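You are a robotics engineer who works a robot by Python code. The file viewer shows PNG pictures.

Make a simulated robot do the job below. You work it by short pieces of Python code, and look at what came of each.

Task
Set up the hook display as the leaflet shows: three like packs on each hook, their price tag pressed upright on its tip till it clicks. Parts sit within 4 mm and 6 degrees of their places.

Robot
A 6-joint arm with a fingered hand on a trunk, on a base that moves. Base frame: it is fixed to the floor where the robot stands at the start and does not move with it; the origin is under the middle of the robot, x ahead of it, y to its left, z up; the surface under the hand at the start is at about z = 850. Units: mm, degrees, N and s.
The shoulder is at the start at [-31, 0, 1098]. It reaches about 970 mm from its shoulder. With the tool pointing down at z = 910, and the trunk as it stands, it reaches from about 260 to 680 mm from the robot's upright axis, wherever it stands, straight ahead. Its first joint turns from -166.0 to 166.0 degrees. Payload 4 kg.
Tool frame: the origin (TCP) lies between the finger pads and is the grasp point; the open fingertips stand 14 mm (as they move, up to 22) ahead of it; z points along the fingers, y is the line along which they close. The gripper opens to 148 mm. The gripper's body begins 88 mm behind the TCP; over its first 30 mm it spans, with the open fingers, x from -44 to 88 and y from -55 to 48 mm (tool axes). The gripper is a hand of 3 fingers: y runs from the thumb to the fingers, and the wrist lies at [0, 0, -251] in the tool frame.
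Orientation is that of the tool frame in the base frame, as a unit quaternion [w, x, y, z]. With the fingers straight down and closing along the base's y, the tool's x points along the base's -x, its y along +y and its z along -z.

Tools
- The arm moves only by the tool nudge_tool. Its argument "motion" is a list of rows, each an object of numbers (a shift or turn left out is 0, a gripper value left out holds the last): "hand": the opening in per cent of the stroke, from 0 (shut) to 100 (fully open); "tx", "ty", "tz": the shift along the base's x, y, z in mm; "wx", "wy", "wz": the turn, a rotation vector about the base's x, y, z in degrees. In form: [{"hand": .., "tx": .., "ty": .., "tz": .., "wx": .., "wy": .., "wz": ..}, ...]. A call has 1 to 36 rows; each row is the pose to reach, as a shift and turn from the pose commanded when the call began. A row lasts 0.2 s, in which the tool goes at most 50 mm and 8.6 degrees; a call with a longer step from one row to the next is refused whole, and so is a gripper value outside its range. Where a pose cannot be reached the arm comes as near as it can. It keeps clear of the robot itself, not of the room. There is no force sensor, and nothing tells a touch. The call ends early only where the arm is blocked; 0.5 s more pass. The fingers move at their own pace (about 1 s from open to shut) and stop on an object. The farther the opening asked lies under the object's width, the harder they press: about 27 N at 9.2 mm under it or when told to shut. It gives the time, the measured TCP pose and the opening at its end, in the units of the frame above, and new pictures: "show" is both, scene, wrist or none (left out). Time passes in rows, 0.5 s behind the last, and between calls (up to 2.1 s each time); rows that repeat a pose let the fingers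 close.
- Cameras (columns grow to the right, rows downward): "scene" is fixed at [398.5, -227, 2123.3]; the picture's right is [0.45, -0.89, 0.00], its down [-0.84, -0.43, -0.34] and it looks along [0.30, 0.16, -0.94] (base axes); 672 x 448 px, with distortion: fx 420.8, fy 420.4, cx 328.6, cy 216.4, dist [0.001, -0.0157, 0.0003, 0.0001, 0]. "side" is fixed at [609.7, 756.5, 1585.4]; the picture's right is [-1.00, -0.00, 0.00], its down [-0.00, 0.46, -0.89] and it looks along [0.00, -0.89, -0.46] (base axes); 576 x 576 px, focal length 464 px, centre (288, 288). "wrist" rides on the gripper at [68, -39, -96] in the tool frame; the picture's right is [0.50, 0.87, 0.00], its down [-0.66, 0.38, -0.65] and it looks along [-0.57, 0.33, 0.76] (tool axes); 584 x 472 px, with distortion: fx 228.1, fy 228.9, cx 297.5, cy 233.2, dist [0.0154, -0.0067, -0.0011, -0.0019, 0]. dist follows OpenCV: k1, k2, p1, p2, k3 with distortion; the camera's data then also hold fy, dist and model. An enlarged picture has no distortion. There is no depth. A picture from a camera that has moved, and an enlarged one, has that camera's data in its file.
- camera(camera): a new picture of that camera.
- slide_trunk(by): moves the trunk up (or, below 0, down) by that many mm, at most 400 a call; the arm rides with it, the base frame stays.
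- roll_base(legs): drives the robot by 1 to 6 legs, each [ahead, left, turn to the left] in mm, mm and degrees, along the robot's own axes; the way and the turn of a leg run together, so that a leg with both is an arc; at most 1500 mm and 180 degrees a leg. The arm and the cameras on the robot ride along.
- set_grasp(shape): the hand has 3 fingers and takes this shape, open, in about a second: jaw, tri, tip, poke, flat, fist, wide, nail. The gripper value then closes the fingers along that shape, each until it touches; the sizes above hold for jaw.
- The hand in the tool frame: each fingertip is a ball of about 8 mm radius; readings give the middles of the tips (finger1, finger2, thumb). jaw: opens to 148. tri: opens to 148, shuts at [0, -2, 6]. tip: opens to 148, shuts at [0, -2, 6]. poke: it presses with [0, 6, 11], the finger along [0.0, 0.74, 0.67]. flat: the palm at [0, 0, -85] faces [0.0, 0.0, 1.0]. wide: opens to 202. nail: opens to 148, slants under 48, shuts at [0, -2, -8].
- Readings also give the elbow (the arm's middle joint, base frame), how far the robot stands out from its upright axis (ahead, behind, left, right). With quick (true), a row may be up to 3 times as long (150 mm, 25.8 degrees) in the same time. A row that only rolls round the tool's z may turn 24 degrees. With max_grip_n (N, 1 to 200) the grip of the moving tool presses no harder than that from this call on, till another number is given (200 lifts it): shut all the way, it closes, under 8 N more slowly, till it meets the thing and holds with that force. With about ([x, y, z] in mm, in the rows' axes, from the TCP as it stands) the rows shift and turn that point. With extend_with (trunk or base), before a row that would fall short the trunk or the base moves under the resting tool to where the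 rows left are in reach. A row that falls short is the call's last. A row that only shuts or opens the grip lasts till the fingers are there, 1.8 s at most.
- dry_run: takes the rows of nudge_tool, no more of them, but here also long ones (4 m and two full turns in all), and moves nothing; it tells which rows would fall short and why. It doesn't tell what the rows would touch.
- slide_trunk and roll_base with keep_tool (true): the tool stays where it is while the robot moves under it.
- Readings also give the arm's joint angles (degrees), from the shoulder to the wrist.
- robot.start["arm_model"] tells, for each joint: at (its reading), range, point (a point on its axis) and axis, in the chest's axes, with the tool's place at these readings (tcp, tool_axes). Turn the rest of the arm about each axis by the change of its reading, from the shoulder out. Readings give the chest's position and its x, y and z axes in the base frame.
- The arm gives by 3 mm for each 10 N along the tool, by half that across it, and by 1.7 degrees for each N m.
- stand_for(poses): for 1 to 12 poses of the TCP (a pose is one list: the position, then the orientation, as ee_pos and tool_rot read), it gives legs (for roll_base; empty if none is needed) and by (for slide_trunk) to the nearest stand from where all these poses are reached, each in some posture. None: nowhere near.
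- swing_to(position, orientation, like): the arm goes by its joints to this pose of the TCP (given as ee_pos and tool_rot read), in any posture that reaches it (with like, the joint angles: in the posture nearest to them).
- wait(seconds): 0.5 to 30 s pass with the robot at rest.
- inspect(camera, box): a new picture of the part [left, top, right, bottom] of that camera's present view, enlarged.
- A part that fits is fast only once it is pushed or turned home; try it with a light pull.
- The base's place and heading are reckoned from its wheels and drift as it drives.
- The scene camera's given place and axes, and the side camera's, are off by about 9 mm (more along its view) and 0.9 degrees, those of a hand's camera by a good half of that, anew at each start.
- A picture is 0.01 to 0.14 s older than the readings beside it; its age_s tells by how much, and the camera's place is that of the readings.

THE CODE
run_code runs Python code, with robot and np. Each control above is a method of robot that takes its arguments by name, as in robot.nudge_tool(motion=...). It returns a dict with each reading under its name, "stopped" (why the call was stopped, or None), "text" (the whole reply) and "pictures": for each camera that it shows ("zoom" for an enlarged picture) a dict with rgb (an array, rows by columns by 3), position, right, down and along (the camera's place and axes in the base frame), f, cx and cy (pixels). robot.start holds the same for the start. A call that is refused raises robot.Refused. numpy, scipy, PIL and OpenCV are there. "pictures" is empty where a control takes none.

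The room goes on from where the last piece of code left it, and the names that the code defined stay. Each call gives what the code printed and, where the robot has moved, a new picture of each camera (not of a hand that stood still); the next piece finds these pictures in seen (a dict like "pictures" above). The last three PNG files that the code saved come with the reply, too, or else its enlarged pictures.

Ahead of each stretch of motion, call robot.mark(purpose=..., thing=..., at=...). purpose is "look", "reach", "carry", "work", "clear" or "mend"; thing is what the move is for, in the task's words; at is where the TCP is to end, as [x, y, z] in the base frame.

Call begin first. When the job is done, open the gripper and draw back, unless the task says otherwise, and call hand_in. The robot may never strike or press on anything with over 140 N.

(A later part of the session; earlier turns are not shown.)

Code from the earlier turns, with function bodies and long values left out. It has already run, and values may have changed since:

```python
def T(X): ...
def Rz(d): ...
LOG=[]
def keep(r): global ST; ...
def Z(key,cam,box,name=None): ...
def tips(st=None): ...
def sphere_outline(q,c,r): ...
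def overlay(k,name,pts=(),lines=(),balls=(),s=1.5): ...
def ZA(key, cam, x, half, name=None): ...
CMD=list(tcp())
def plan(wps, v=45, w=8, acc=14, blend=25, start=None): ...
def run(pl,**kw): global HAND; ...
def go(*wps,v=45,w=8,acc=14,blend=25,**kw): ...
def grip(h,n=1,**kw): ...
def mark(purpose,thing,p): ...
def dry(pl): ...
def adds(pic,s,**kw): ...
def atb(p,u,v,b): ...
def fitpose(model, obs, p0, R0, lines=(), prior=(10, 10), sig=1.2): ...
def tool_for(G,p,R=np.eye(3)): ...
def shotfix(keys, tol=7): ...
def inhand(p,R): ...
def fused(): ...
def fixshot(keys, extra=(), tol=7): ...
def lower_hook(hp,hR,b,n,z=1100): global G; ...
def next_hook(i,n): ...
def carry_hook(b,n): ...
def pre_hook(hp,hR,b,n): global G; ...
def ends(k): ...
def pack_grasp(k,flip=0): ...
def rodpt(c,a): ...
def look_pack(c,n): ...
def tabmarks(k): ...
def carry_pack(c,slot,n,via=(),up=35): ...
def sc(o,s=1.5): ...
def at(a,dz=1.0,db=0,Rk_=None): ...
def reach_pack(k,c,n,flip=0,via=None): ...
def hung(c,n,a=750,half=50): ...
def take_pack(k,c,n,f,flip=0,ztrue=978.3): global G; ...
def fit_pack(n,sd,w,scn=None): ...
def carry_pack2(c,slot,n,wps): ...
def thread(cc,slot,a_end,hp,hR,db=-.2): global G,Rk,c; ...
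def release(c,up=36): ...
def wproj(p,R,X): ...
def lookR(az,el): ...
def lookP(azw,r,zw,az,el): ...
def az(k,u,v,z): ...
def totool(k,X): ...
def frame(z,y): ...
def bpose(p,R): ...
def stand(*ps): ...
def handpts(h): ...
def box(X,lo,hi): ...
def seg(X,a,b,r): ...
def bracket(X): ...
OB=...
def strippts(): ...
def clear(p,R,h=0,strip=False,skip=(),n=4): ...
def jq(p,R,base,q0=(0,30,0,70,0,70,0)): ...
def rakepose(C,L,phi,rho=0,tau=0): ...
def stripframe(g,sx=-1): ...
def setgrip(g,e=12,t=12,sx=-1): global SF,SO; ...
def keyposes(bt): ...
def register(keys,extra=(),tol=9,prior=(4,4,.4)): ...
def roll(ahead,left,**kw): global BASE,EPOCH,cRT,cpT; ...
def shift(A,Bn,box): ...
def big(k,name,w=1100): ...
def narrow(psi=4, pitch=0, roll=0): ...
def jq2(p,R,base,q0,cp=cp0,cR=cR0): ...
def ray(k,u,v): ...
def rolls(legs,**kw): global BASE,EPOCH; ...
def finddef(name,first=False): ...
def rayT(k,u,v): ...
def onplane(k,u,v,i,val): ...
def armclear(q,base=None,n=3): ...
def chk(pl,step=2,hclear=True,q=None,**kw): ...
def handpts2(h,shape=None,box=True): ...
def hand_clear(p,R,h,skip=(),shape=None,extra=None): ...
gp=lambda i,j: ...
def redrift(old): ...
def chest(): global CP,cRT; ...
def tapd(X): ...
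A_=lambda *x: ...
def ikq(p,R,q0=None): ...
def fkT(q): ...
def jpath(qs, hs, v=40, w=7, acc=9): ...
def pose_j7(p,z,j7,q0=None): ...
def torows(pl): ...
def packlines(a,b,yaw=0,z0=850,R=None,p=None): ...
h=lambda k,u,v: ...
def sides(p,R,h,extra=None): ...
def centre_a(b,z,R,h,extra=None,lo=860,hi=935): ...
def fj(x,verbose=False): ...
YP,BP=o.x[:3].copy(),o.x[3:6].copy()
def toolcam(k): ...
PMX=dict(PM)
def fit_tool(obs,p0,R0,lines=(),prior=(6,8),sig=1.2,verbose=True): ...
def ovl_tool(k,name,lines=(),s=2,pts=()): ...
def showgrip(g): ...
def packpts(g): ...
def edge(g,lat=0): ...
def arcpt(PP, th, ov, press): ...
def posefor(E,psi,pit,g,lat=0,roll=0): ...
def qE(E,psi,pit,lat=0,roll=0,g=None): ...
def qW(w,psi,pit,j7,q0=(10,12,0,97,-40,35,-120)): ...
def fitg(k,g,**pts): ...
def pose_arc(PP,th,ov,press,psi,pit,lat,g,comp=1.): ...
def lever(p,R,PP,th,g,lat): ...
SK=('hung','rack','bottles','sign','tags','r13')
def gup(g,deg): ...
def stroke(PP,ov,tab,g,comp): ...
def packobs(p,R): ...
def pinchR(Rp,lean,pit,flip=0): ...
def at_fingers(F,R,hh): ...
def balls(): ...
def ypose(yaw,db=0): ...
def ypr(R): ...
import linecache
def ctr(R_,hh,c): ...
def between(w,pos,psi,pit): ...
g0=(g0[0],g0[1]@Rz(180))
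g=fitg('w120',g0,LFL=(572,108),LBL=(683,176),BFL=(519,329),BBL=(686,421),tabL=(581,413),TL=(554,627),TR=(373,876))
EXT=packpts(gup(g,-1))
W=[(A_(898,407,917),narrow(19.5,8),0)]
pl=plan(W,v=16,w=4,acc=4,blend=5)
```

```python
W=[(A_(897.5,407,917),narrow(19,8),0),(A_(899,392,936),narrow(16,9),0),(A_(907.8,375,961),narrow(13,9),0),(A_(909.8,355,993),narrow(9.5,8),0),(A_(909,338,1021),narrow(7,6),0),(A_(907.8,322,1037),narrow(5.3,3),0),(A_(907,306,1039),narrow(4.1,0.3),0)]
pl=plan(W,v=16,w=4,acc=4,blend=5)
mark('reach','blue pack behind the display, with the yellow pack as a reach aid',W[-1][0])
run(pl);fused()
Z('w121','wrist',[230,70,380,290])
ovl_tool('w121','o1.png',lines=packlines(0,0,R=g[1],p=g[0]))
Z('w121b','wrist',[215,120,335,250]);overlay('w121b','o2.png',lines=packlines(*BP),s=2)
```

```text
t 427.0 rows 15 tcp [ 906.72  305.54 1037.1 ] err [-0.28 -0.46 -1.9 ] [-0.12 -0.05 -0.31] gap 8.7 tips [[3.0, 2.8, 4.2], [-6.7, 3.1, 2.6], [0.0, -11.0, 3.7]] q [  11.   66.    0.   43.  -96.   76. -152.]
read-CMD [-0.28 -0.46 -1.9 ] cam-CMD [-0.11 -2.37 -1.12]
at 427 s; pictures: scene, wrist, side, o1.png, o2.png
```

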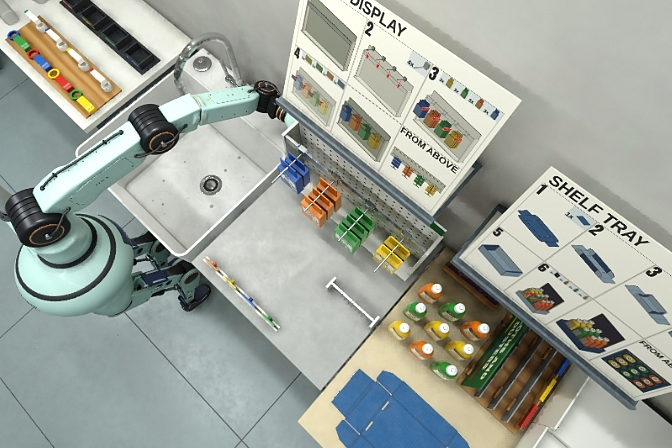

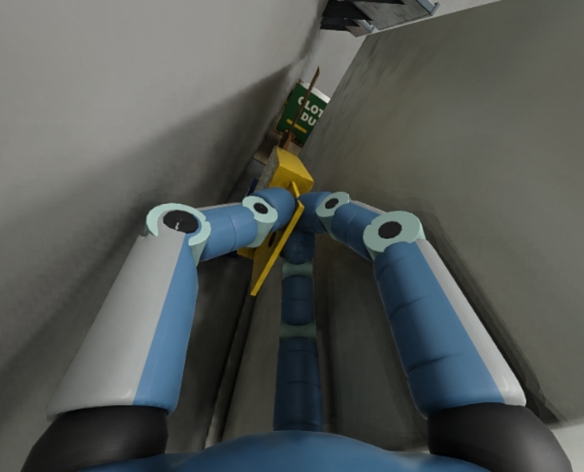

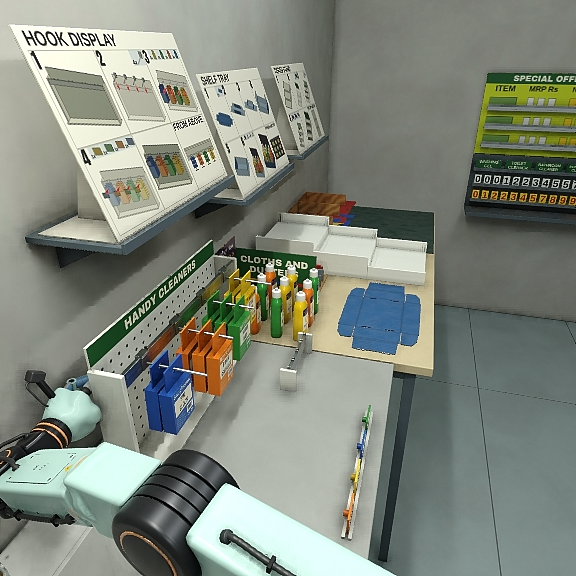

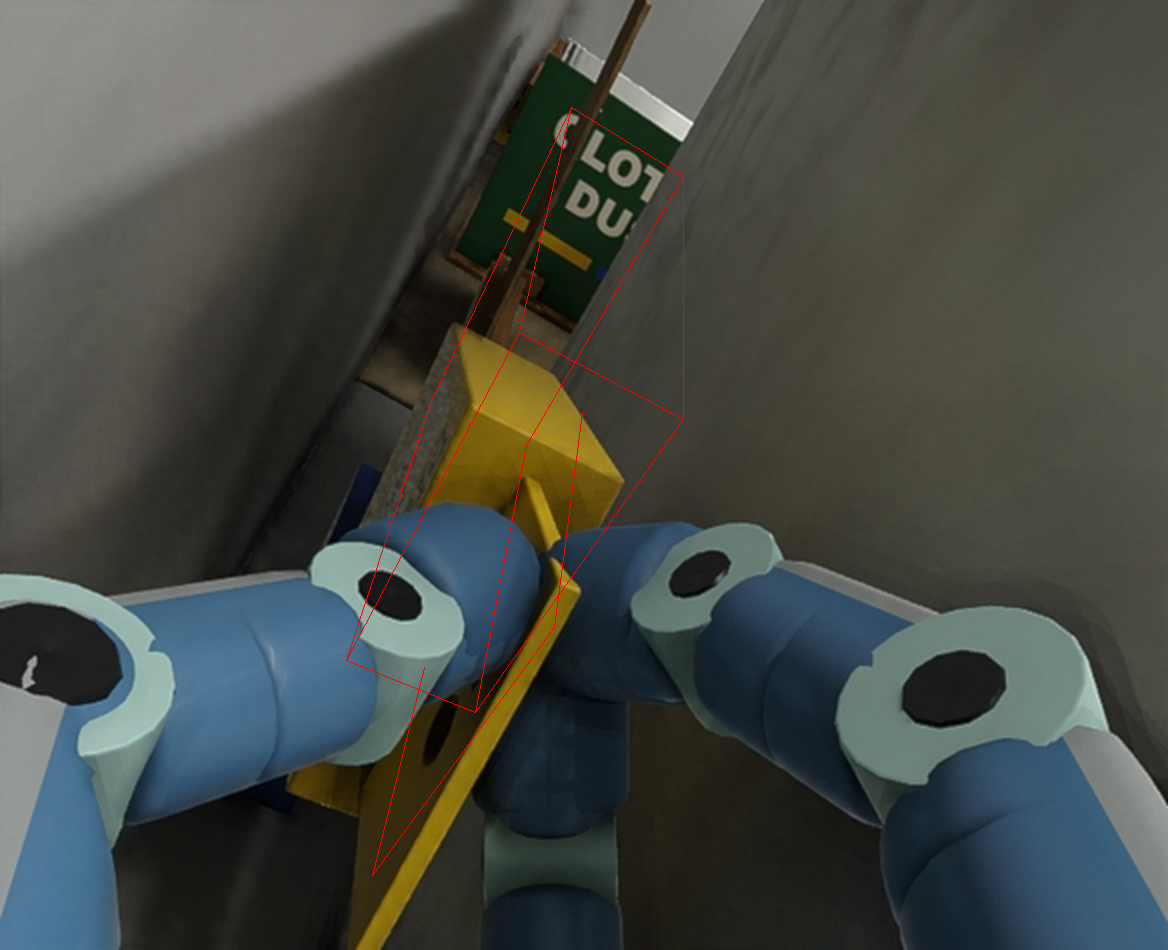

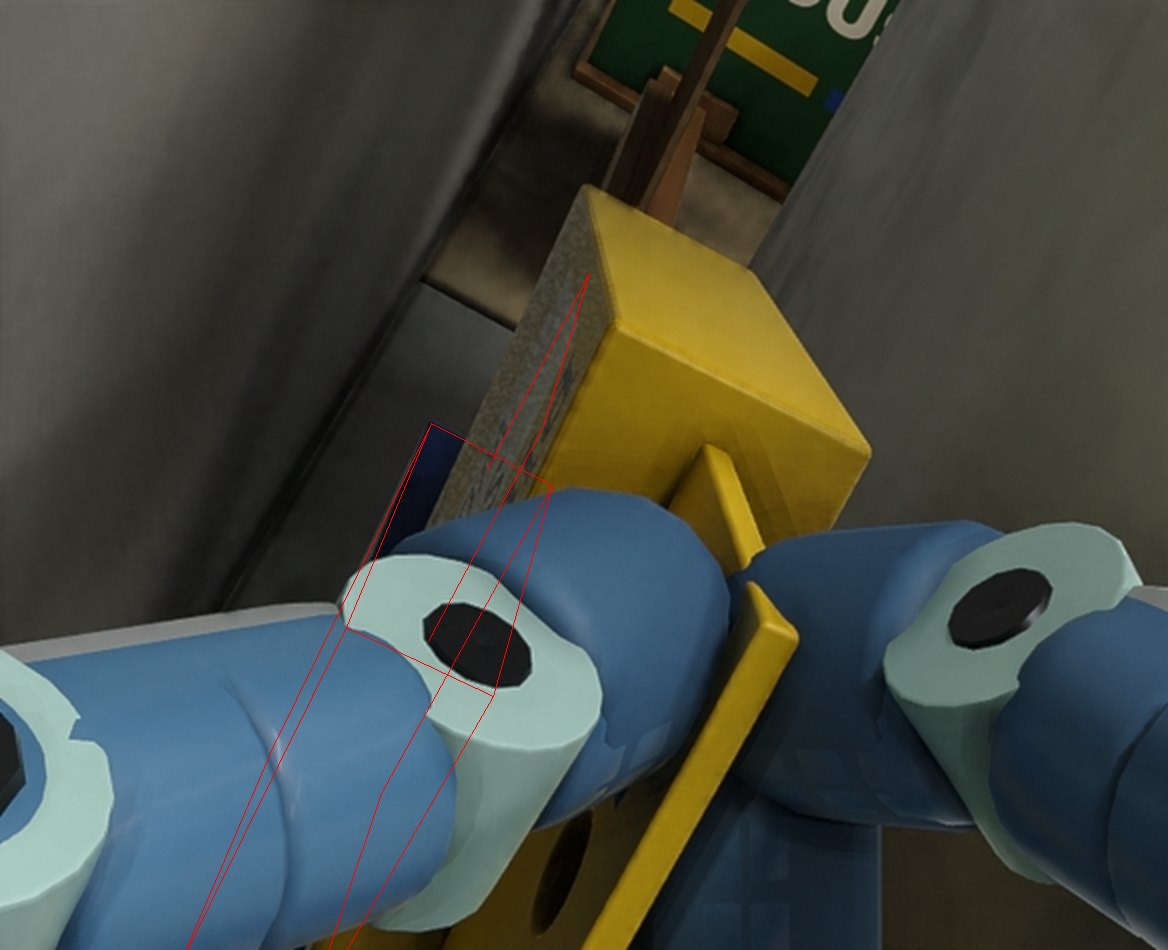

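```python
gd=fitg('w121',gup(g,-30),LFL=(456,323),LBL=(554,375),BFL=(474,408),BBL=(624,482),tabL=(529,479),TL=(569,584))
ovl_tool('w121','o1.png',lines=packlines(0,0,R=gd[1],p=gd[0]))
print(type(LOG),len(LOG))
for i,r in enumerate(LOG):
    try:
        if r['finger_gap']<11: print(i,round(r['clock'],1),r['finger_gap'],r['fingertips'],np.round(T(np.array(r['ee_pos']))))
    except Exception as e: pass
```

```text
0.9 2.6 [[5.1, 2.0, 4.9], [-4.8, 4.2, 3.6], [-0.1, -6.1, 4.1]] [ 538.   18. 1001.]
5 11.9 2.6 [[5.1, 2.0, 4.9], [-4.8, 4.2, 3.6], [-0.1, -6.1, 4.1]] [ 538.   18. 1000.]
6 15.6 2.6 [[5.1, 2.0, 4.9], [-4.8, 4.2, 3.6], [-0.1, -6.1, 4.1]] [ 718.  317. 1146.]
7 16.9 2.6 [[5.1, 2.0, 4.9], [-5.0, 3.6, 4.4], [-0.1, -6.1, 4.1]] [ 721.  318. 1114.]
8 17.8 2.6 [[5.1, 2.0, 4.9], [-4.9, 4.0, 4.0], [-0.1, -6.1, 4.1]] [ 722.  318. 1104.]
11 24.1 0.4 [[9.3, 5.1, 5.6], [-9.6, 5.1, 5.7], [0.7, -9.3, 7.3]] [529. -24. 894.]
12 26.4 0.0 [[5.2, 3.6, 5.2], [-6.8, 3.2, 5.6], [0.4, -5.0, 4.7]] [ 567.   10. 1041.]
14 30.1 2.4 [[5.2, 2.9, 5.6], [-9.3, 5.1, 5.4], [-0.1, -5.8, 4.3]] [531. -22. 897.]
16 33.0 0.0 [[6.3, 3.1, 8.1], [-4.7, 3.1, 5.4], [0.3, -6.1, 7.0]] [530. -23. 905.]
18 35.9 0.4 [[5.9, 1.7, 5.2], [-3.9, 2.9, 3.8], [0.4, -5.6, 5.3]] [530. -22. 902.]
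19 37.0 0.4 [[5.9, 1.7, 5.2], [-5.5, 2.7, 5.8], [0.4, -5.6, 5.3]] [530. -23. 911.]
20 41.4 0.4 [[5.9, 1.7, 5.2], [-5.5, 2.7, 5.8], [0.4, -5.6, 5.3]] [ 718.  196. 1142.]
21 42.6 0.4 [[5.9, 1.7, 5.2], [-5.5, 2.7, 5.8], [0.5, -6.8, 6.0]] [ 720.  198. 1113.]
22 43.7 0.4 [[5.9, 1.7, 5.2], [-5.5, 2.7, 5.8], [0.2, -6.9, 4.8]] [ 720.  200. 1127.]
23 45.0 0.4 [[5.9, 1.7, 5.2], [-5.5, 2.7, 5.8], [0.0, -6.5, 5.6]] [ 722.  198. 1118.]
24 46.2 0.4 [[5.9, 1.7, 5.2], [-5.5, 2.7, 5.8], [0.0, -6.5, 5.6]] [ 720.  198. 1104.]
27 52.8 0.4 [[6.4, 3.8, 5.3], [-5.2, 3.1, 4.1], [0.8, -4.6, 5.3]] [530. -63. 901.]
28 53.9 0.1 [[6.4, 3.8, 5.3], [-4.7, 3.4, 4.0], [0.8, -4.6, 5.3]] [529. -62. 910.]
29 58.3 0.1 [[6.4, 4.0, 5.6], [-4.7, 3.4, 4.0], [0.8, -4.6, 5.3]] [ 717.   77. 1138.]
30 59.7 0.1 [[6.4, 4.0, 5.6], [-4.7, 3.4, 4.0], [0.8, -4.6, 5.3]] [ 719.   79. 1125.]
31 60.9 0.1 [[6.4, 4.0, 5.6], [-4.7, 3.4, 4.0], [0.8, -4.6, 5.3]] [ 719.   78. 1123.]
32 62.1 0.1 [[6.4, 4.0, 5.6], [-4.7, 3.4, 4.0], [0.8, -4.6, 5.3]] [ 719.   78. 1114.]
33 63.4 0.1 [[6.4, 4.0, 5.6], [-4.7, 3.4, 4.0], [0.8, -4.6, 5.3]] [ 719.   79. 1103.]
36 69.4 0.0 [[6.3, 3.1, 5.8], [-9.4, 5.3, 6.3], [-0.1, -6.1, 5.8]] [ 529. -104.  902.]
37 70.5 0.0 [[6.5, 3.5, 4.6], [-5.2, 2.3, 4.2], [-0.4, -5.6, 5.6]] [ 528. -103.  910.]
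38 74.6 0.0 [[6.5, 3.5, 4.6], [-5.2, 2.3, 4.2], [-0.4, -5.6, 5.6]] [ 717.  -43. 1137.]
39 76.3 0.0 [[6.5, 3.5, 4.6], [-5.2, 2.3, 4.2], [-0.4, -5.6, 5.6]] [ 718.  -41. 1124.]
40 77.8 0.0 [[6.5, 3.5, 4.6], [-5.2, 2.3, 4.2], [-0.4, -5.6, 5.6]] [ 720.  -41. 1113.]
41 79.0 0.0 [[6.5, 3.5, 4.6], [-5.2, 2.3, 4.2], [-0.4, -5.6, 5.6]] [ 720.  -41. 1104.]
42 80.1 0.0 [[6.5, 3.5, 4.6], [-4.6, 2.4, 4.7], [-0.4, -5.6, 5.6]] [ 720.  -40. 1106.]
43 81.0 0.0 [[6.5, 3.5, 4.6], [-4.6, 2.4, 4.7], [-0.4, -5.6, 5.6]] [ 719.  -41. 1102.]
46 87.0 0.3 [[6.0, 4.3, 4.9], [-5.2, 5.8, 4.8], [-0.4, -8.1, 5.8]] [498.  80. 984.]
47 90.3 0.0 [[5.6, 2.8, 4.1], [-4.2, 3.4, 5.5], [-0.4, -4.7, 4.3]] [ 675.  -62. 1105.]
50 95.5 4.4 [[5.1, 4.1, 4.1], [-5.8, 4.3, 4.2], [-0.1, -9.5, 4.8]] [574.  29. 978.]
51 96.6 4.3 [[5.1, 4.1, 4.1], [-5.8, 4.3, 4.2], [-0.1, -9.5, 4.8]] [575.  30. 998.]
52 99.7 4.3 [[5.1, 4.1, 4.1], [-5.8, 4.3, 4.2], [-0.1, -9.5, 4.8]] [ 676.  -63. 1102.]
53 102.2 4.3 [[5.1, 4.1, 4.1], [-5.8, 4.3, 4.2], [-0.1, -9.5, 4.8]] [ 764.  -63. 1099.]
54 103.3 4.3 [[5.1, 4.1, 4.1], [-5.8, 4.3, 4.2], [-0.1, -9.5, 4.8]] [ 781.  -62. 1100.]
58 112.8 2.6 [[4.5, 3.7, 5.3], [-6.4, 4.3, 4.7], [0.7, -9.6, 5.8]] [631. 215. 978.]
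59 117.5 1.9 [[4.5, 3.7, 5.3], [-6.4, 4.3, 4.7], [0.3, -9.0, 5.3]] [ 677.  -64. 1099.]
60 120.4 1.8 [[4.5, 3.7, 5.3], [-6.4, 4.3, 4.7], [0.3, -9.0, 5.3]] [ 760.  -61. 1098.]
61 121.1 1.8 [[4.5, 3.7, 5.3], [-6.4, 4.3, 4.7], [0.3, -9.0, 5.3]] [ 758.  -62. 1101.]
64 130.6 0.0 [[5.3, 5.3, 5.1], [-6.1, 4.7, 5.3], [-0.2, -8.0, 6.0]] [639. 133. 978.]
65 134.7 0.0 [[5.0, 3.7, 5.5], [-5.9, 3.9, 4.3], [0.2, -8.4, 6.5]] [ 675.   57. 1100.]
66 137.8 0.0 [[5.0, 3.7, 5.5], [-5.9, 3.9, 4.3], [0.2, -8.4, 6.5]] [ 778.   57. 1103.]
70 145.7 1.2 [[5.5, 5.1, 4.3], [-4.7, 5.7, 4.7], [-0.1, -7.7, 6.2]] [495. 251. 978.]
71 150.0 0.0 [[5.5, 3.4, 5.4], [-6.3, 4.4, 5.0], [-0.6, -8.8, 5.9]] [ 677.   57. 1100.]
72 152.8 0.0 [[5.5, 3.4, 5.4], [-5.0, 4.0, 3.8], [0.3, -7.9, 5.8]] [ 760.   56. 1102.]
73 153.5 0.0 [[5.5, 3.4, 5.4], [-5.0, 4.0, 3.8], [0.3, -7.9, 5.8]] [ 758.   57. 1102.]
76 161.2 2.3 [[5.6, 4.4, 4.5], [-6.7, 4.5, 5.1], [0.0, -7.3, 5.4]] [550. 271. 980.]
77 165.4 2.6 [[5.8, 3.5, 4.8], [-4.9, 5.6, 5.8], [0.7, -9.0, 4.8]] [ 677.   59. 1099.]
78 167.9 2.8 [[5.4, 3.3, 5.6], [-3.8, 5.4, 3.7], [0.7, -9.0, 4.8]] [ 726.   55. 1103.]
81 175.8 3.8 [[5.4, 4.4, 4.7], [-6.2, 4.6, 3.8], [-0.4, -8.4, 4.8]] [610. 339. 978.]
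82 179.7 3.8 [[5.2, 5.3, 3.8], [-6.2, 4.6, 3.8], [-0.4, -8.4, 4.8]] [ 675.  178. 1097.]
83 182.8 3.8 [[4.6, 5.0, 4.2], [-6.2, 4.6, 3.8], [-0.4, -8.4, 4.8]] [ 779.  176. 1102.]
86 191.5 5.5 [[4.4, 4.3, 3.8], [-6.0, 5.3, 3.3], [0.3, -9.1, 5.5]] [499. 340. 977.]
87 195.2 5.1 [[4.4, 4.3, 3.8], [-6.0, 5.3, 3.3], [0.3, -9.1, 5.5]] [ 678.  178. 1098.]
88 198.1 5.0 [[4.4, 4.3, 3.8], [-5.5, 3.8, 2.6], [0.3, -9.1, 5.5]] [ 757.  174. 1102.]
89 198.8 5.0 [[4.4, 4.3, 3.8], [-5.5, 3.8, 2.6], [0.3, -9.1, 5.5]] [ 756.  177. 1100.]
99 223.7 2.9 [[5.3, 3.6, 5.0], [-5.6, 4.6, 4.5], [-0.9, -9.3, 4.2]] [499. 164. 980.]
100 227.4 3.0 [[5.3, 3.6, 5.0], [-5.6, 4.6, 4.5], [-0.9, -9.3, 4.2]] [ 675.  298. 1097.]
101 230.3 3.0 [[5.3, 3.6, 5.0], [-5.6, 4.6, 4.5], [-0.9, -9.3, 4.2]] [ 778.  295. 1104.]
105 238.4 4.9 [[4.9, 3.8, 5.2], [-5.1, 3.2, 4.1], [-0.1, -10.1, 5.2]] [544. 170. 979.]
106 241.4 4.9 [[4.9, 3.8, 5.2], [-5.1, 3.2, 4.1], [-0.1, -10.1, 5.2]] [ 679.  177. 1098.]
107 243.6 4.9 [[4.9, 3.8, 5.2], [-5.1, 3.2, 4.1], [-0.1, -10.1, 5.2]] [ 723.  177. 1100.]
111 252.0 3.4 [[6.3, 4.5, 4.9], [-4.9, 5.1, 5.1], [-0.1, -9.9, 5.1]] [452. -89. 979.]
112 256.7 3.4 [[4.8, 4.0, 4.6], [-4.9, 5.1, 5.1], [0.1, -9.0, 5.1]] [ 676.  297. 1098.]
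113 260.0 3.1 [[4.8, 4.0, 4.6], [-4.9, 5.1, 5.1], [0.1, -9.0, 5.1]] [ 756.  296. 1103.]
114 261.2 3.1 [[4.8, 4.0, 4.6], [-4.9, 5.1, 5.1], [0.1, -9.0, 5.1]] [ 756.  299. 1099.]
140 346.5 9.2 [[11.3, 5.8, 4.6], [-10.4, 5.3, 5.3], [0.6, -11.4, 5.3]] [ 881.  438. 1065.]
141 348.7 9.2 [[11.3, 5.8, 4.6], [-10.4, 5.3, 5.3], [0.6, -11.4, 5.3]] [ 911.  388. 1030.]
142 350.3 9.2 [[11.3, 5.8, 4.6], [-10.4, 5.3, 5.3], [0.6, -11.4, 5.3]] [ 912.  361. 1029.]
143 352.1 9.2 [[11.3, 5.8, 4.6], [-10.4, 5.3, 5.3], [0.6, -11.4, 5.3]] [ 910.  330. 1024.]
144 353.3 9.2 [[11.3, 5.8, 4.6], [-10.4, 5.3, 5.3], [0.6, -11.4, 5.3]] [ 908.  312. 1021.]
145 354.2 8.2 [[10.6, 8.0, 6.0], [-10.4, 5.3, 5.3], [0.4, -12.8, 6.1]] [ 907.  313. 1020.]
146 354.7 8.2 [[10.6, 8.0, 6.0], [-10.4, 5.3, 5.3], [0.4, -12.8, 6.1]] [ 908.  310. 1020.]
147 355.0 8.2 [[10.6, 8.0, 6.0], [-10.4, 5.3, 5.3], [0.4, -12.8, 6.1]] [ 908.  310. 1020.]
148 358.5 8.1 [[10.6, 8.0, 6.0], [-10.4, 5.3, 5.3], [0.4, -12.8, 6.1]] [ 881.  439. 1066.]
151 368.9 1.4 [[4.6, 4.1, 5.0], [-4.9, 3.7, 4.8], [-0.3, -8.9, 6.4]] [ 759.  345. 1100.]
152 371.7 2.1 [[4.6, 4.1, 5.0], [-4.9, 3.7, 4.8], [-0.3, -8.9, 6.4]] [ 663.  356. 1107.]
153 379.3 2.4 [[4.8, 3.6, 4.9], [-5.2, 3.7, 5.6], [0.3, -8.4, 5.6]] [ 843.  480. 1093.]
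154 380.0 2.4 [[4.8, 3.6, 4.9], [-5.2, 3.7, 5.6], [0.3, -8.4, 5.6]] [ 844.  479. 1095.]
155 382.5 2.4 [[5.8, 2.7, 4.8], [-5.2, 3.7, 5.6], [0.3, -8.4, 5.6]] [ 905.  396. 1080.]
156 383.9 2.4 [[5.2, 3.7, 4.8], [-5.2, 3.7, 5.6], [0.3, -8.4, 5.6]] [ 901.  392. 1063.]
157 386.1 2.9 [[6.2, 2.8, 5.0], [-5.2, 3.7, 5.6], [0.3, -8.4, 5.6]] [ 851.  480. 1085.]
158 389.6 2.9 [[6.2, 2.8, 5.0], [-5.2, 3.7, 5.6], [0.3, -8.4, 5.6]] [ 898.  404. 1049.]
159 392.1 2.9 [[4.5, 3.0, 5.8], [-5.2, 3.7, 5.6], [0.3, -8.4, 5.6]] [ 901.  399. 1053.]
160 394.2 3.2 [[5.8, 2.8, 5.9], [-5.2, 3.7, 5.6], [0.3, -8.4, 5.6]] [ 853.  480. 1088.]
161 401.8 3.2 [[5.2, 3.2, 5.6], [-5.2, 3.7, 5.6], [0.3, -8.4, 5.6]] [ 683.  344. 1103.]
162 404.8 3.2 [[5.2, 3.2, 5.6], [-5.2, 3.7, 5.6], [0.3, -8.4, 5.6]] [ 758.  346. 1102.]
168 423.5 8.6 [[3.0, 2.8, 4.2], [-7.0, 3.9, 2.6], [0.0, -11.0, 3.7]] [897. 421. 907.]
169 427.0 8.7 [[3.0, 2.8, 4.2], [-6.7, 3.1, 2.6], [0.0, -11.0, 3.7]] [ 910.  316. 1037.]
at 427 s; pictures: o1.png
```

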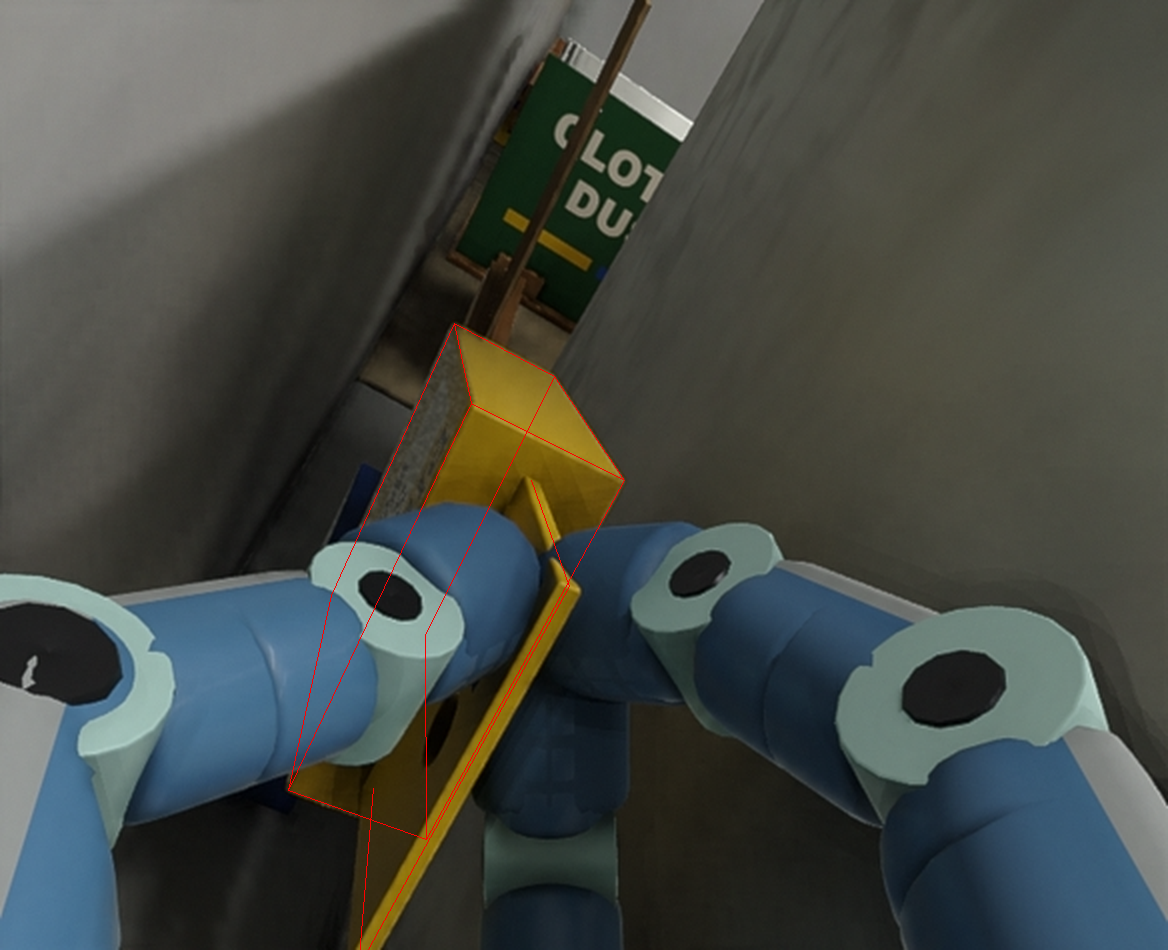

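```python
showgrip(gd)
print(LOG[168]['text'][:1500])
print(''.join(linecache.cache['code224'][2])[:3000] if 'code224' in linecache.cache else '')
print(finddef('take_pack')[-1][1]);print(finddef('torows')[-1][1])
```

```text
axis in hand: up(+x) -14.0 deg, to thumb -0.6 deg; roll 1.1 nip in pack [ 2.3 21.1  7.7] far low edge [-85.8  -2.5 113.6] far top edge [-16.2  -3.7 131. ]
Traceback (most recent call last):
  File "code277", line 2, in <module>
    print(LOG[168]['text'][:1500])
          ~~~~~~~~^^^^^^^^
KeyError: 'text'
at 427 s; pictures: none, as the robot has not moved
```

```python
print(finddef('take_pack')[-1][1]);print(finddef('torows')[-1][1])
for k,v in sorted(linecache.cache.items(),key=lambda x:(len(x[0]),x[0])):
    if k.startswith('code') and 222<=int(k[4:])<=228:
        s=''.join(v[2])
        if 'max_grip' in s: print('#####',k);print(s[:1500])
```

```text
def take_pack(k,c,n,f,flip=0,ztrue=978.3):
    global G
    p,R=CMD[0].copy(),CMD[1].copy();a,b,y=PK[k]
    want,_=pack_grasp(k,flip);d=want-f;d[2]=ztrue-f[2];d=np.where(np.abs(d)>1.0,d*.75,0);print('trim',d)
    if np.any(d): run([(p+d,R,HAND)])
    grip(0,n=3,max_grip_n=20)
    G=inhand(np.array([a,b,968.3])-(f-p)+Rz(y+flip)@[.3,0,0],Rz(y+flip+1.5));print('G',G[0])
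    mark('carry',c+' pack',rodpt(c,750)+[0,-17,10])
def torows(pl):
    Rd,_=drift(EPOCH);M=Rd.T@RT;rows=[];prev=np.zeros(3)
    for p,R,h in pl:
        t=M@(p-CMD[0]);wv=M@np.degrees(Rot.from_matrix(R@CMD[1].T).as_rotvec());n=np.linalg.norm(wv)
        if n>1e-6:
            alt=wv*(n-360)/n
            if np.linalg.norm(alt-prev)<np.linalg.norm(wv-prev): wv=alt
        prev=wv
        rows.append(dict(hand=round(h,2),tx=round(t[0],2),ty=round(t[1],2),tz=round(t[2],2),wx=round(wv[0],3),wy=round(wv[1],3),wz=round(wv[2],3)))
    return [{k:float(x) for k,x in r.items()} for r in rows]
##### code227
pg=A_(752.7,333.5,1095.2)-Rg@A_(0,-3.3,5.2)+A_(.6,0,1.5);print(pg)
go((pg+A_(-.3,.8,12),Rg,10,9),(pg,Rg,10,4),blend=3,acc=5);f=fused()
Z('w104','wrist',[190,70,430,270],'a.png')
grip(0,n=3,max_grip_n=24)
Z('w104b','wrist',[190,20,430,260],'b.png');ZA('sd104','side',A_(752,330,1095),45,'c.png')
at 427 s; pictures: none, as the robot has not moved
```

```python
E1=A_(921.5,212,850.3)
W=[(A_(907.7,319,1025),narrow(5.2,2),0,12)];GG=[gd]
def onedge(g_,psi,pit,a):
    p_,R_=posefor(E1,psi,pit,g_,0);p_[0]=a;return p_,R_
p_,R_=onedge(gd,5.5,3.5,908);W.append((p_+A_(0,0,10),R_,0,16));W.append((p_,R_,0,8));GG+=[gd,gd]
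for t in (.33,.66,1.):
    g_=gup(gd,22*t);p_,R_=onedge(g_,5.5+.7*t,3.5+4.5*t,908+.5*t);W.append((p_,R_,0,8));GG.append(g_)
for w_,g_ in zip(W,GG):
    print(np.round(w_[0],1),centre_a(w_[0][1],w_[0][2],w_[1],3)[0]);chk([w_[:3]],1,extra=packpts(g_),skip=SK+('bench','panel'))
showgrip(GG[-1]);print(ypr(W[-1][1]@GG[-1][1]))
```

```text
[ 907.7  319.  1025. ] 907.5
0 [ 908.  319. 1025.] [  10   64   46  -95   75 -150] 0.0 [(27.4, 'wall', 'wrist'), (37.9, 'tap', 'wrist')] [(0.8, 'wall', 'thumb'), (1.4, 'post', 'f2')]
[908.  319.4 952.9] 907.75
0 [908. 319. 953.] [  10   72   42  -94   74 -147] 0.0 [(27.4, 'wall', 'wrist'), (28.7, 'tap', 'wrist')] [(0.7, 'wall', 'thumb'), (1.2, 'post', 'f2')]
[908.  319.4 942.9] 907.75
0 [908. 319. 943.] [  10   74   40  -94   74 -147] 0.0 [(27.4, 'wall', 'wrist'), (28.0, 'tap', 'wrist')] [(0.7, 'wall', 'thumb'), (1.2, 'post', 'f2')]
[908.2 328.  932.2] 908.0
0 [908. 328. 932.] [   9   73   41  -93   74 -147] 0.0 [(21.3, 'tap', 'wrist'), (28.0, 'wall', 'wrist')] [(0.7, 'wall', 'thumb'), (1.0, 'post', 'f2')]
[908.3 335.5 920.7] 908.25
0 [908. 336. 921.] [   8   74   42  -92   73 -146] 0.0 [(16.4, 'tap', 'wrist'), (28.6, 'wall', 'wrist')] [(0.7, 'post', 'f2'), (0.7, 'wall', 'thumb')]
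[908.5 342.  908.1] 908.25
0 [908. 342. 908.] [   8   74   42  -91   73 -146] 0.0 [(12.9, 'tap', 'wrist'), (29.3, 'wall', 'wrist')] [(0.6, 'post', 'f2'), (0.7, 'wall', 'thumb')]
axis in hand: up(+x) 8.0 deg, to thumb -0.6 deg; roll 0.9 nip in pack [ 2.3 21.1  7.7] far low edge [-39.   -2.5 137.8] far top edge [ 32.1  -3.7 127.9]
(np.float64(5.570633771066421), np.float64(0.02027024417289355), np.float64(0.9847490794643715))
at 427 s; pictures: none, as the robot has not moved
```

```python
mark('mend','yellow pack that drooped in the pinch',W[-1][0])
W[-1]=(W[-1][0]+A_(0,-.5,1),)+W[-1][1:]
run(plan(W,w=4,acc=5,blend=4));fused()
Z('w122','wrist',[230,70,380,290]);ovl_tool('w122','o1.png',lines=packlines(0,0,R=GG[-1][1],p=GG[-1][0]))
```

```text
t 430.4 rows 15 tcp [907.04 340.18 909.  ] err [-1.46 -1.34 -0.11] [-0.52 -0.05 -0.19] gap 8.7 tips [[3.0, 2.8, 4.2], [-6.7, 3.1, 2.6], [0.0, -11.0, 3.7]] q [   8.   74.    0.   42.  -91.   73. -146.]
read-CMD [-1.46 -1.34 -0.11] cam-CMD [-0.98 -2.08  1.38]
at 430 s; pictures: scene, wrist, side, o1.png
```

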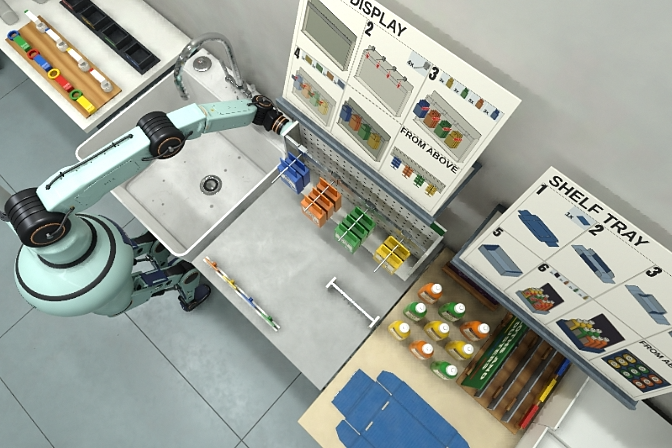

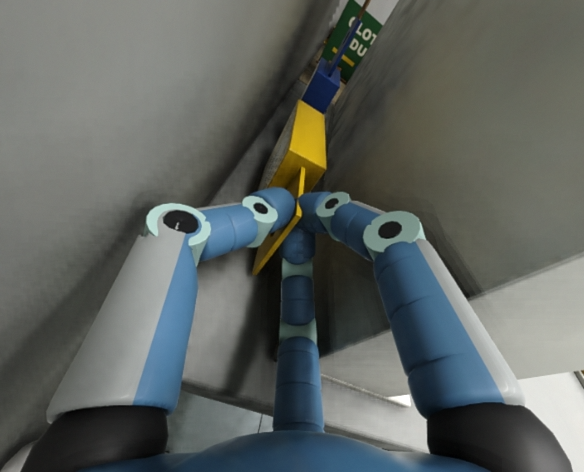

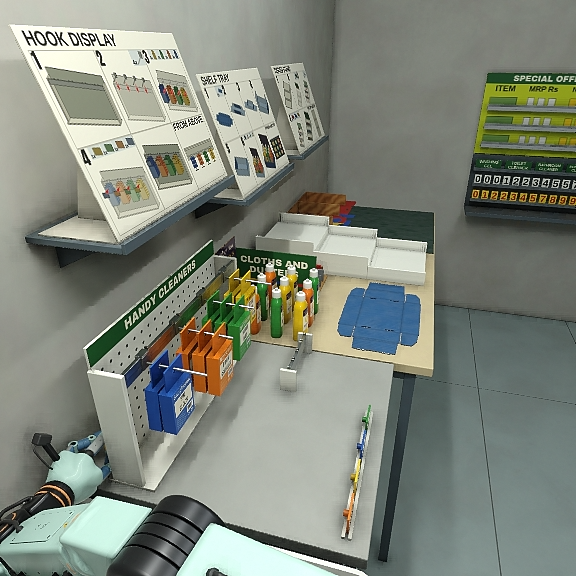

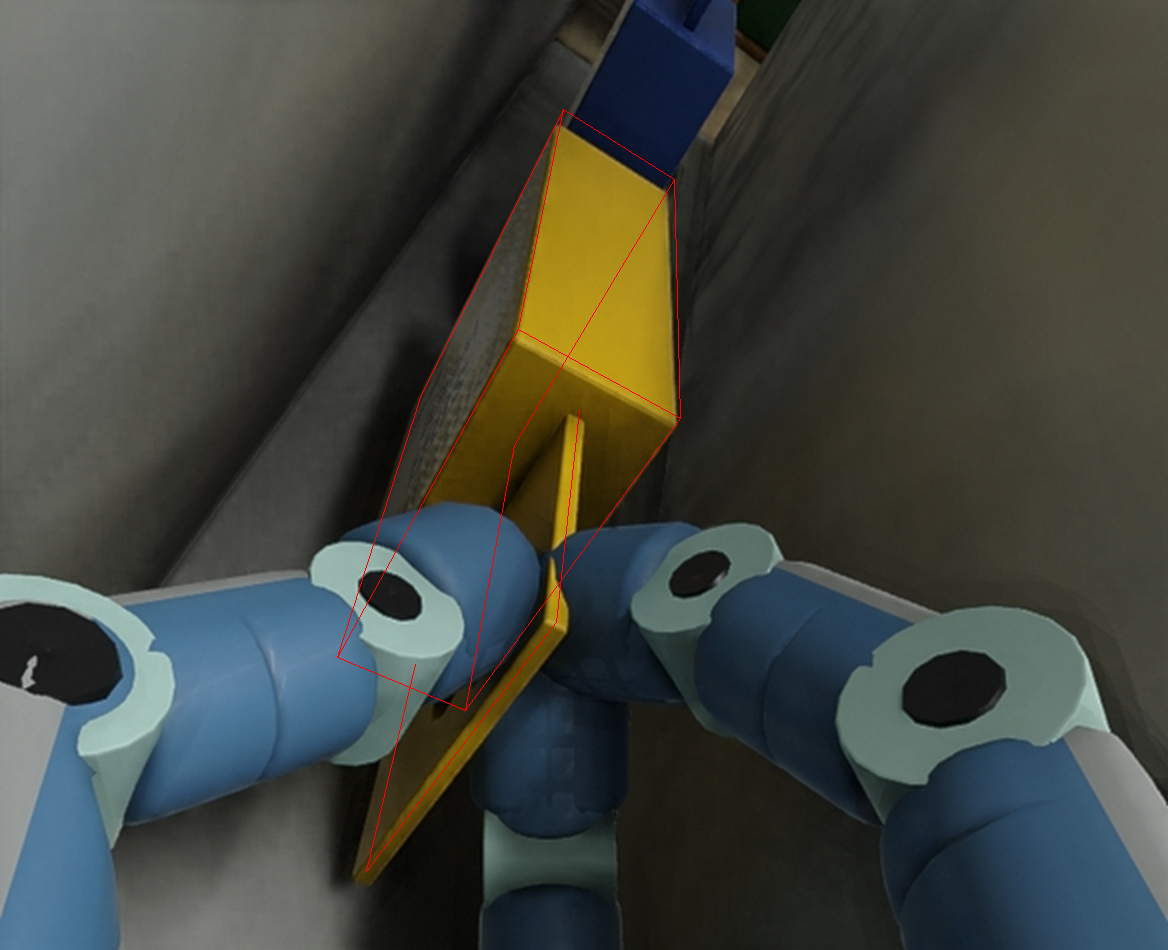

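```python
g_=fitg('w122',GG[-1],LFL=(559,124),LBL=(667,192),BFL=(516,336),BBL=(678,425),tabL=(575,418),TL=(556,628),TR=(362,880))
print(ypr(CMD[1]@g_[1]))
p_,R_=CMD[0].copy(),CMD[1].copy()
run([(p_+A_(0,0,-1.5),R_,0.),(p_+A_(0,0,-3.2),R_,8.),(p_+A_(0,0,-3.2),R_,8.)])
grip(0,n=3,max_grip_n=26)
Z('w123','wrist',[230,70,380,290]);ovl_tool('w123','o1.png',lines=packlines(0,0,R=GG[-1][1],p=GG[-1][0]))
```

```text
in hand [-20.5  -4.5  14.9] dx [-0.6 -0.1 -0.9  0.  -1.   0.4] rms 0.51 sd [0.3 0.2 0.6 0.2 0.2 0.4]
axis in hand: up(+x) 7.0 deg, to thumb -0.7 deg; roll 0.5 nip in pack [ 2.3 21.5  7.1] far low edge [-41.8  -2.7 136.6] far top edge [ 29.5  -3.5 127.9]
(np.float64(5.520212318209606), np.float64(1.022114601112943), np.float64(0.606780001724641))
t 431.4 rows 3 tcp [908.05 340.65 905.8 ] err [-0.45 -0.86 -0.11] [-0.23 -0.06 -0.14] gap 10.9 tips [[5.0, 4.9, 4.5], [-9.3, 5.6, 3.6], [0.2, -12.4, 4.8]] q [   8.   74.    0.   41.  -91.   73. -146.]
t 432.5 rows 3 tcp [908.1  340.46 905.8 ] err [-0.4  -1.05 -0.11] [-0.   -0.   -0.36] gap 4.3 tips [[4.2, 1.2, 6.0], [-5.5, 2.0, 5.3], [-0.6, -11.2, 5.2]] q [   8.   74.    0.   41.  -91.   73. -146.]
at 433 s; pictures: scene, wrist, side, o1.png
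```

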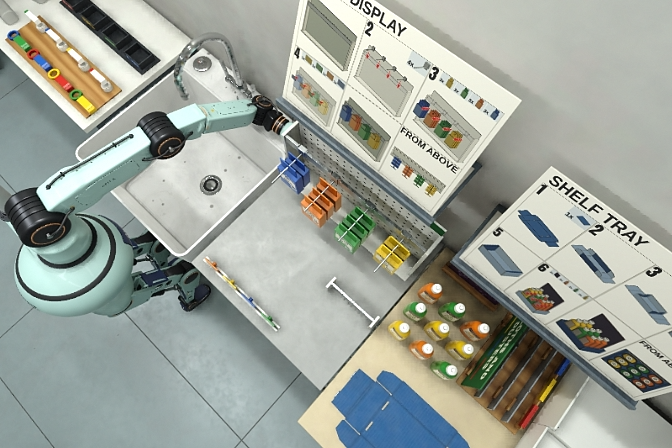

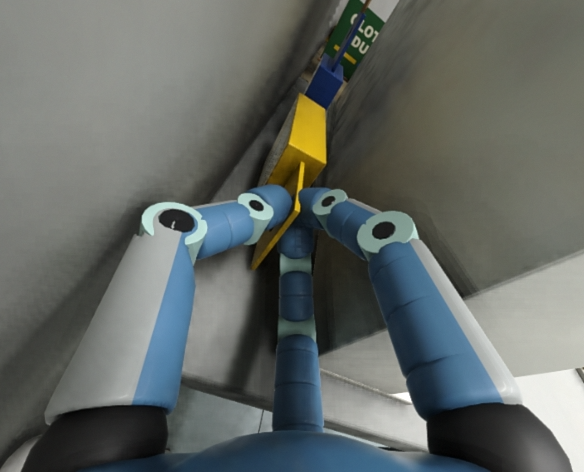

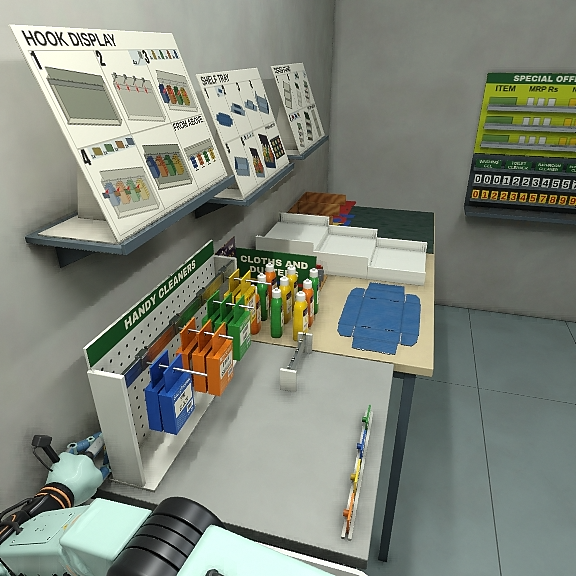

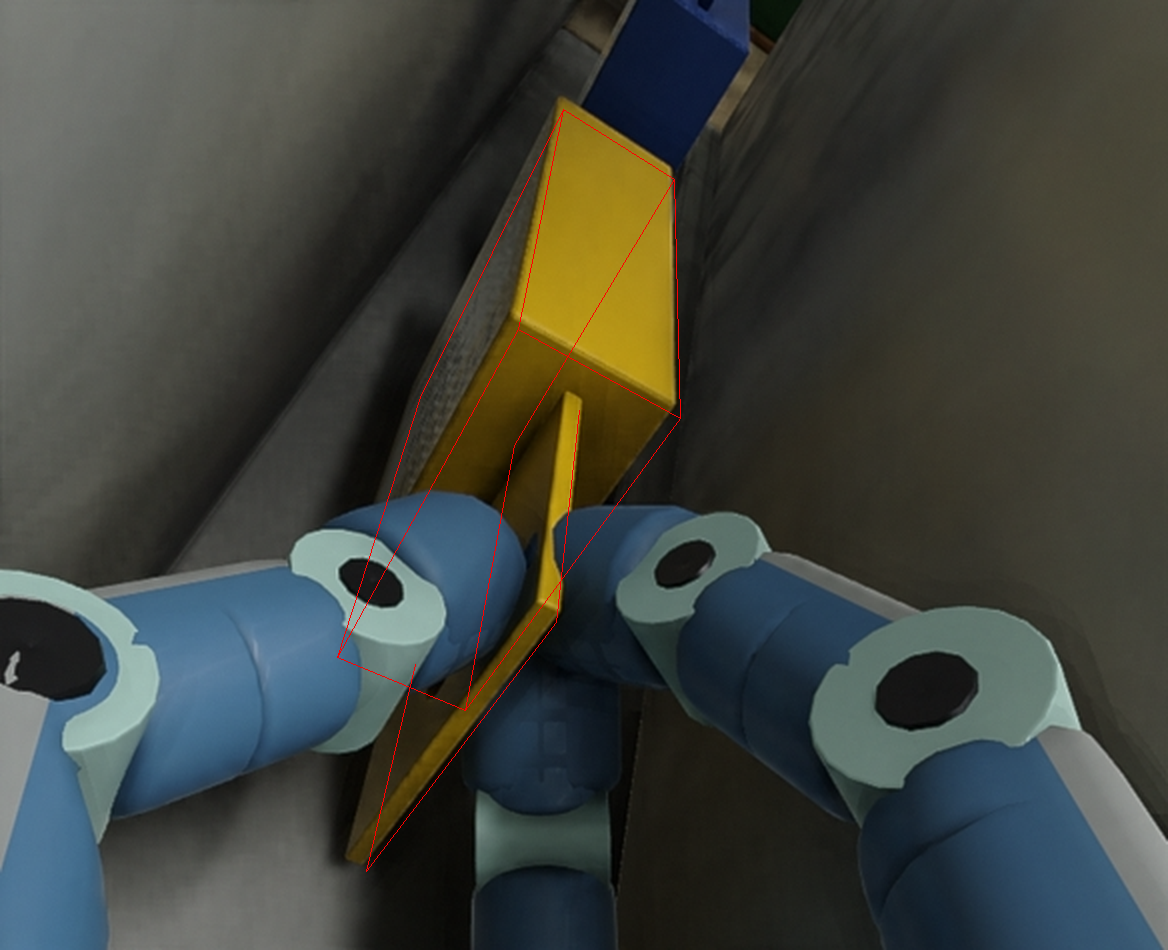

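```python
g=fitg('w123',GG[-1],LFL=(561,96),LBL=(671,167),BFL=(512,314),BBL=(677,404),tabL=(574,396),TL=(548,606),TR=(355,862))
W=[(A_(908,338,930),narrow(6,7),0,14),(A_(907.4,326,1005),narrow(5.2,3.5),0,24),(A_(907,320,1036),narrow(4.6,1.5),0,16),(A_(906.6,307,1039),narrow(4.1,0),0,9)]
pl=plan(W,w=4,acc=5,blend=8);chk(pl,2,extra=packpts(gup(g,-2)),skip=SK+('bench','panel'))
mark('reach','blue pack behind the display, with the yellow pack as a reach aid',W[-1][0])
run(pl);fused()
Z('w124','wrist',[230,70,380,290]);ovl_tool('w124','o1.png',lines=packlines(0,0,R=g[1],p=g[0]))
Z('w124b','wrist',[215,120,335,250]);overlay('w124b','o2.png',lines=packlines(*BP),s=2)
```

```text
in hand [-18.5  -6.4  15.8] dx [ 1.4 -2.  -0.  -0.   0.1  0.4] rms 0.45 sd [0.3 0.3 0.6 0.2 0.2 0.4]
axis in hand: up(+x) 8.1 deg, to thumb -0.7 deg; roll 0.5 nip in pack [ 4.2 19.7  7.8] far low edge [-37.5  -4.6 137.8] far top edge [ 33.6  -5.3 127.8]
0 [908. 341. 909.] [   8   74   42  -91   73 -146] 0.0 [(13.6, 'tap', 'wrist'), (29.3, 'wall', 'wrist')] [(0.6, 'post', 'f2'), (0.7, 'wall', 'thumb')]
2 [908. 338. 929.] [   8   72   44  -91   73 -146] 0.0 [(13.6, 'tap', 'wrist'), (29.1, 'wall', 'wrist')] [(0.4, 'post', 'f2'), (1.0, 'wall', 'thumb')]
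4 [908. 333. 963.] [   9   69   45  -92   74 -147] 0.0 [(20.8, 'tap', 'wrist'), (28.3, 'wall', 'wrist')] [(0.5, 'post', 'f2'), (1.0, 'wall', 'thumb')]
6 [ 907.  326. 1002.] [   9   66   46  -93   75 -149] 0.0 [(27.4, 'wall', 'wrist'), (31.0, 'tap', 'wrist')] [(0.8, 'post', 'f2'), (1.1, 'wall', 'thumb')]
8 [ 907.  321. 1030.] [  10   64   46  -94   75 -150] 0.0 [(26.1, 'wall', 'wrist'), (35.6, 'tap', 'wrist')] [(1.0, 'wall', 'thumb'), (1.2, 'post', 'f2')]
10 [ 907.  310. 1038.] [  10   65   44  -96   76 -151] 0.0 [(24.6, 'wall', 'wrist'), (44.9, 'tap', 'wrist')] [(1.0, 'wall', 'thumb'), (1.8, 'post', 'f2')]
11 [ 907.  307. 1039.] [  11   65   43  -96   76 -151] 0.0 [(24.3, 'wall', 'wrist'), (47.3, 'tap', 'wrist')] [(1.0, 'wall', 'thumb'), (2.0, 'post', 'f1')]
t 435.6 rows 12 tcp [ 904.36  305.43 1037.7 ] err [-2.24 -1.57 -1.3 ] [-0.11 -0.02 -0.03] gap 5.0 tips [[4.2, 1.2, 6.0], [-5.5, 2.0, 5.3], [-0.6, -10.9, 4.1]] q [  11.   65.    0.   45.  -96.   76. -151.]
read-CMD [-2.24 -1.57 -1.3 ] cam-CMD [-0.89 -2.35  0.58]
at 436 s; pictures: scene, wrist, side, o1.png, o2.png
```

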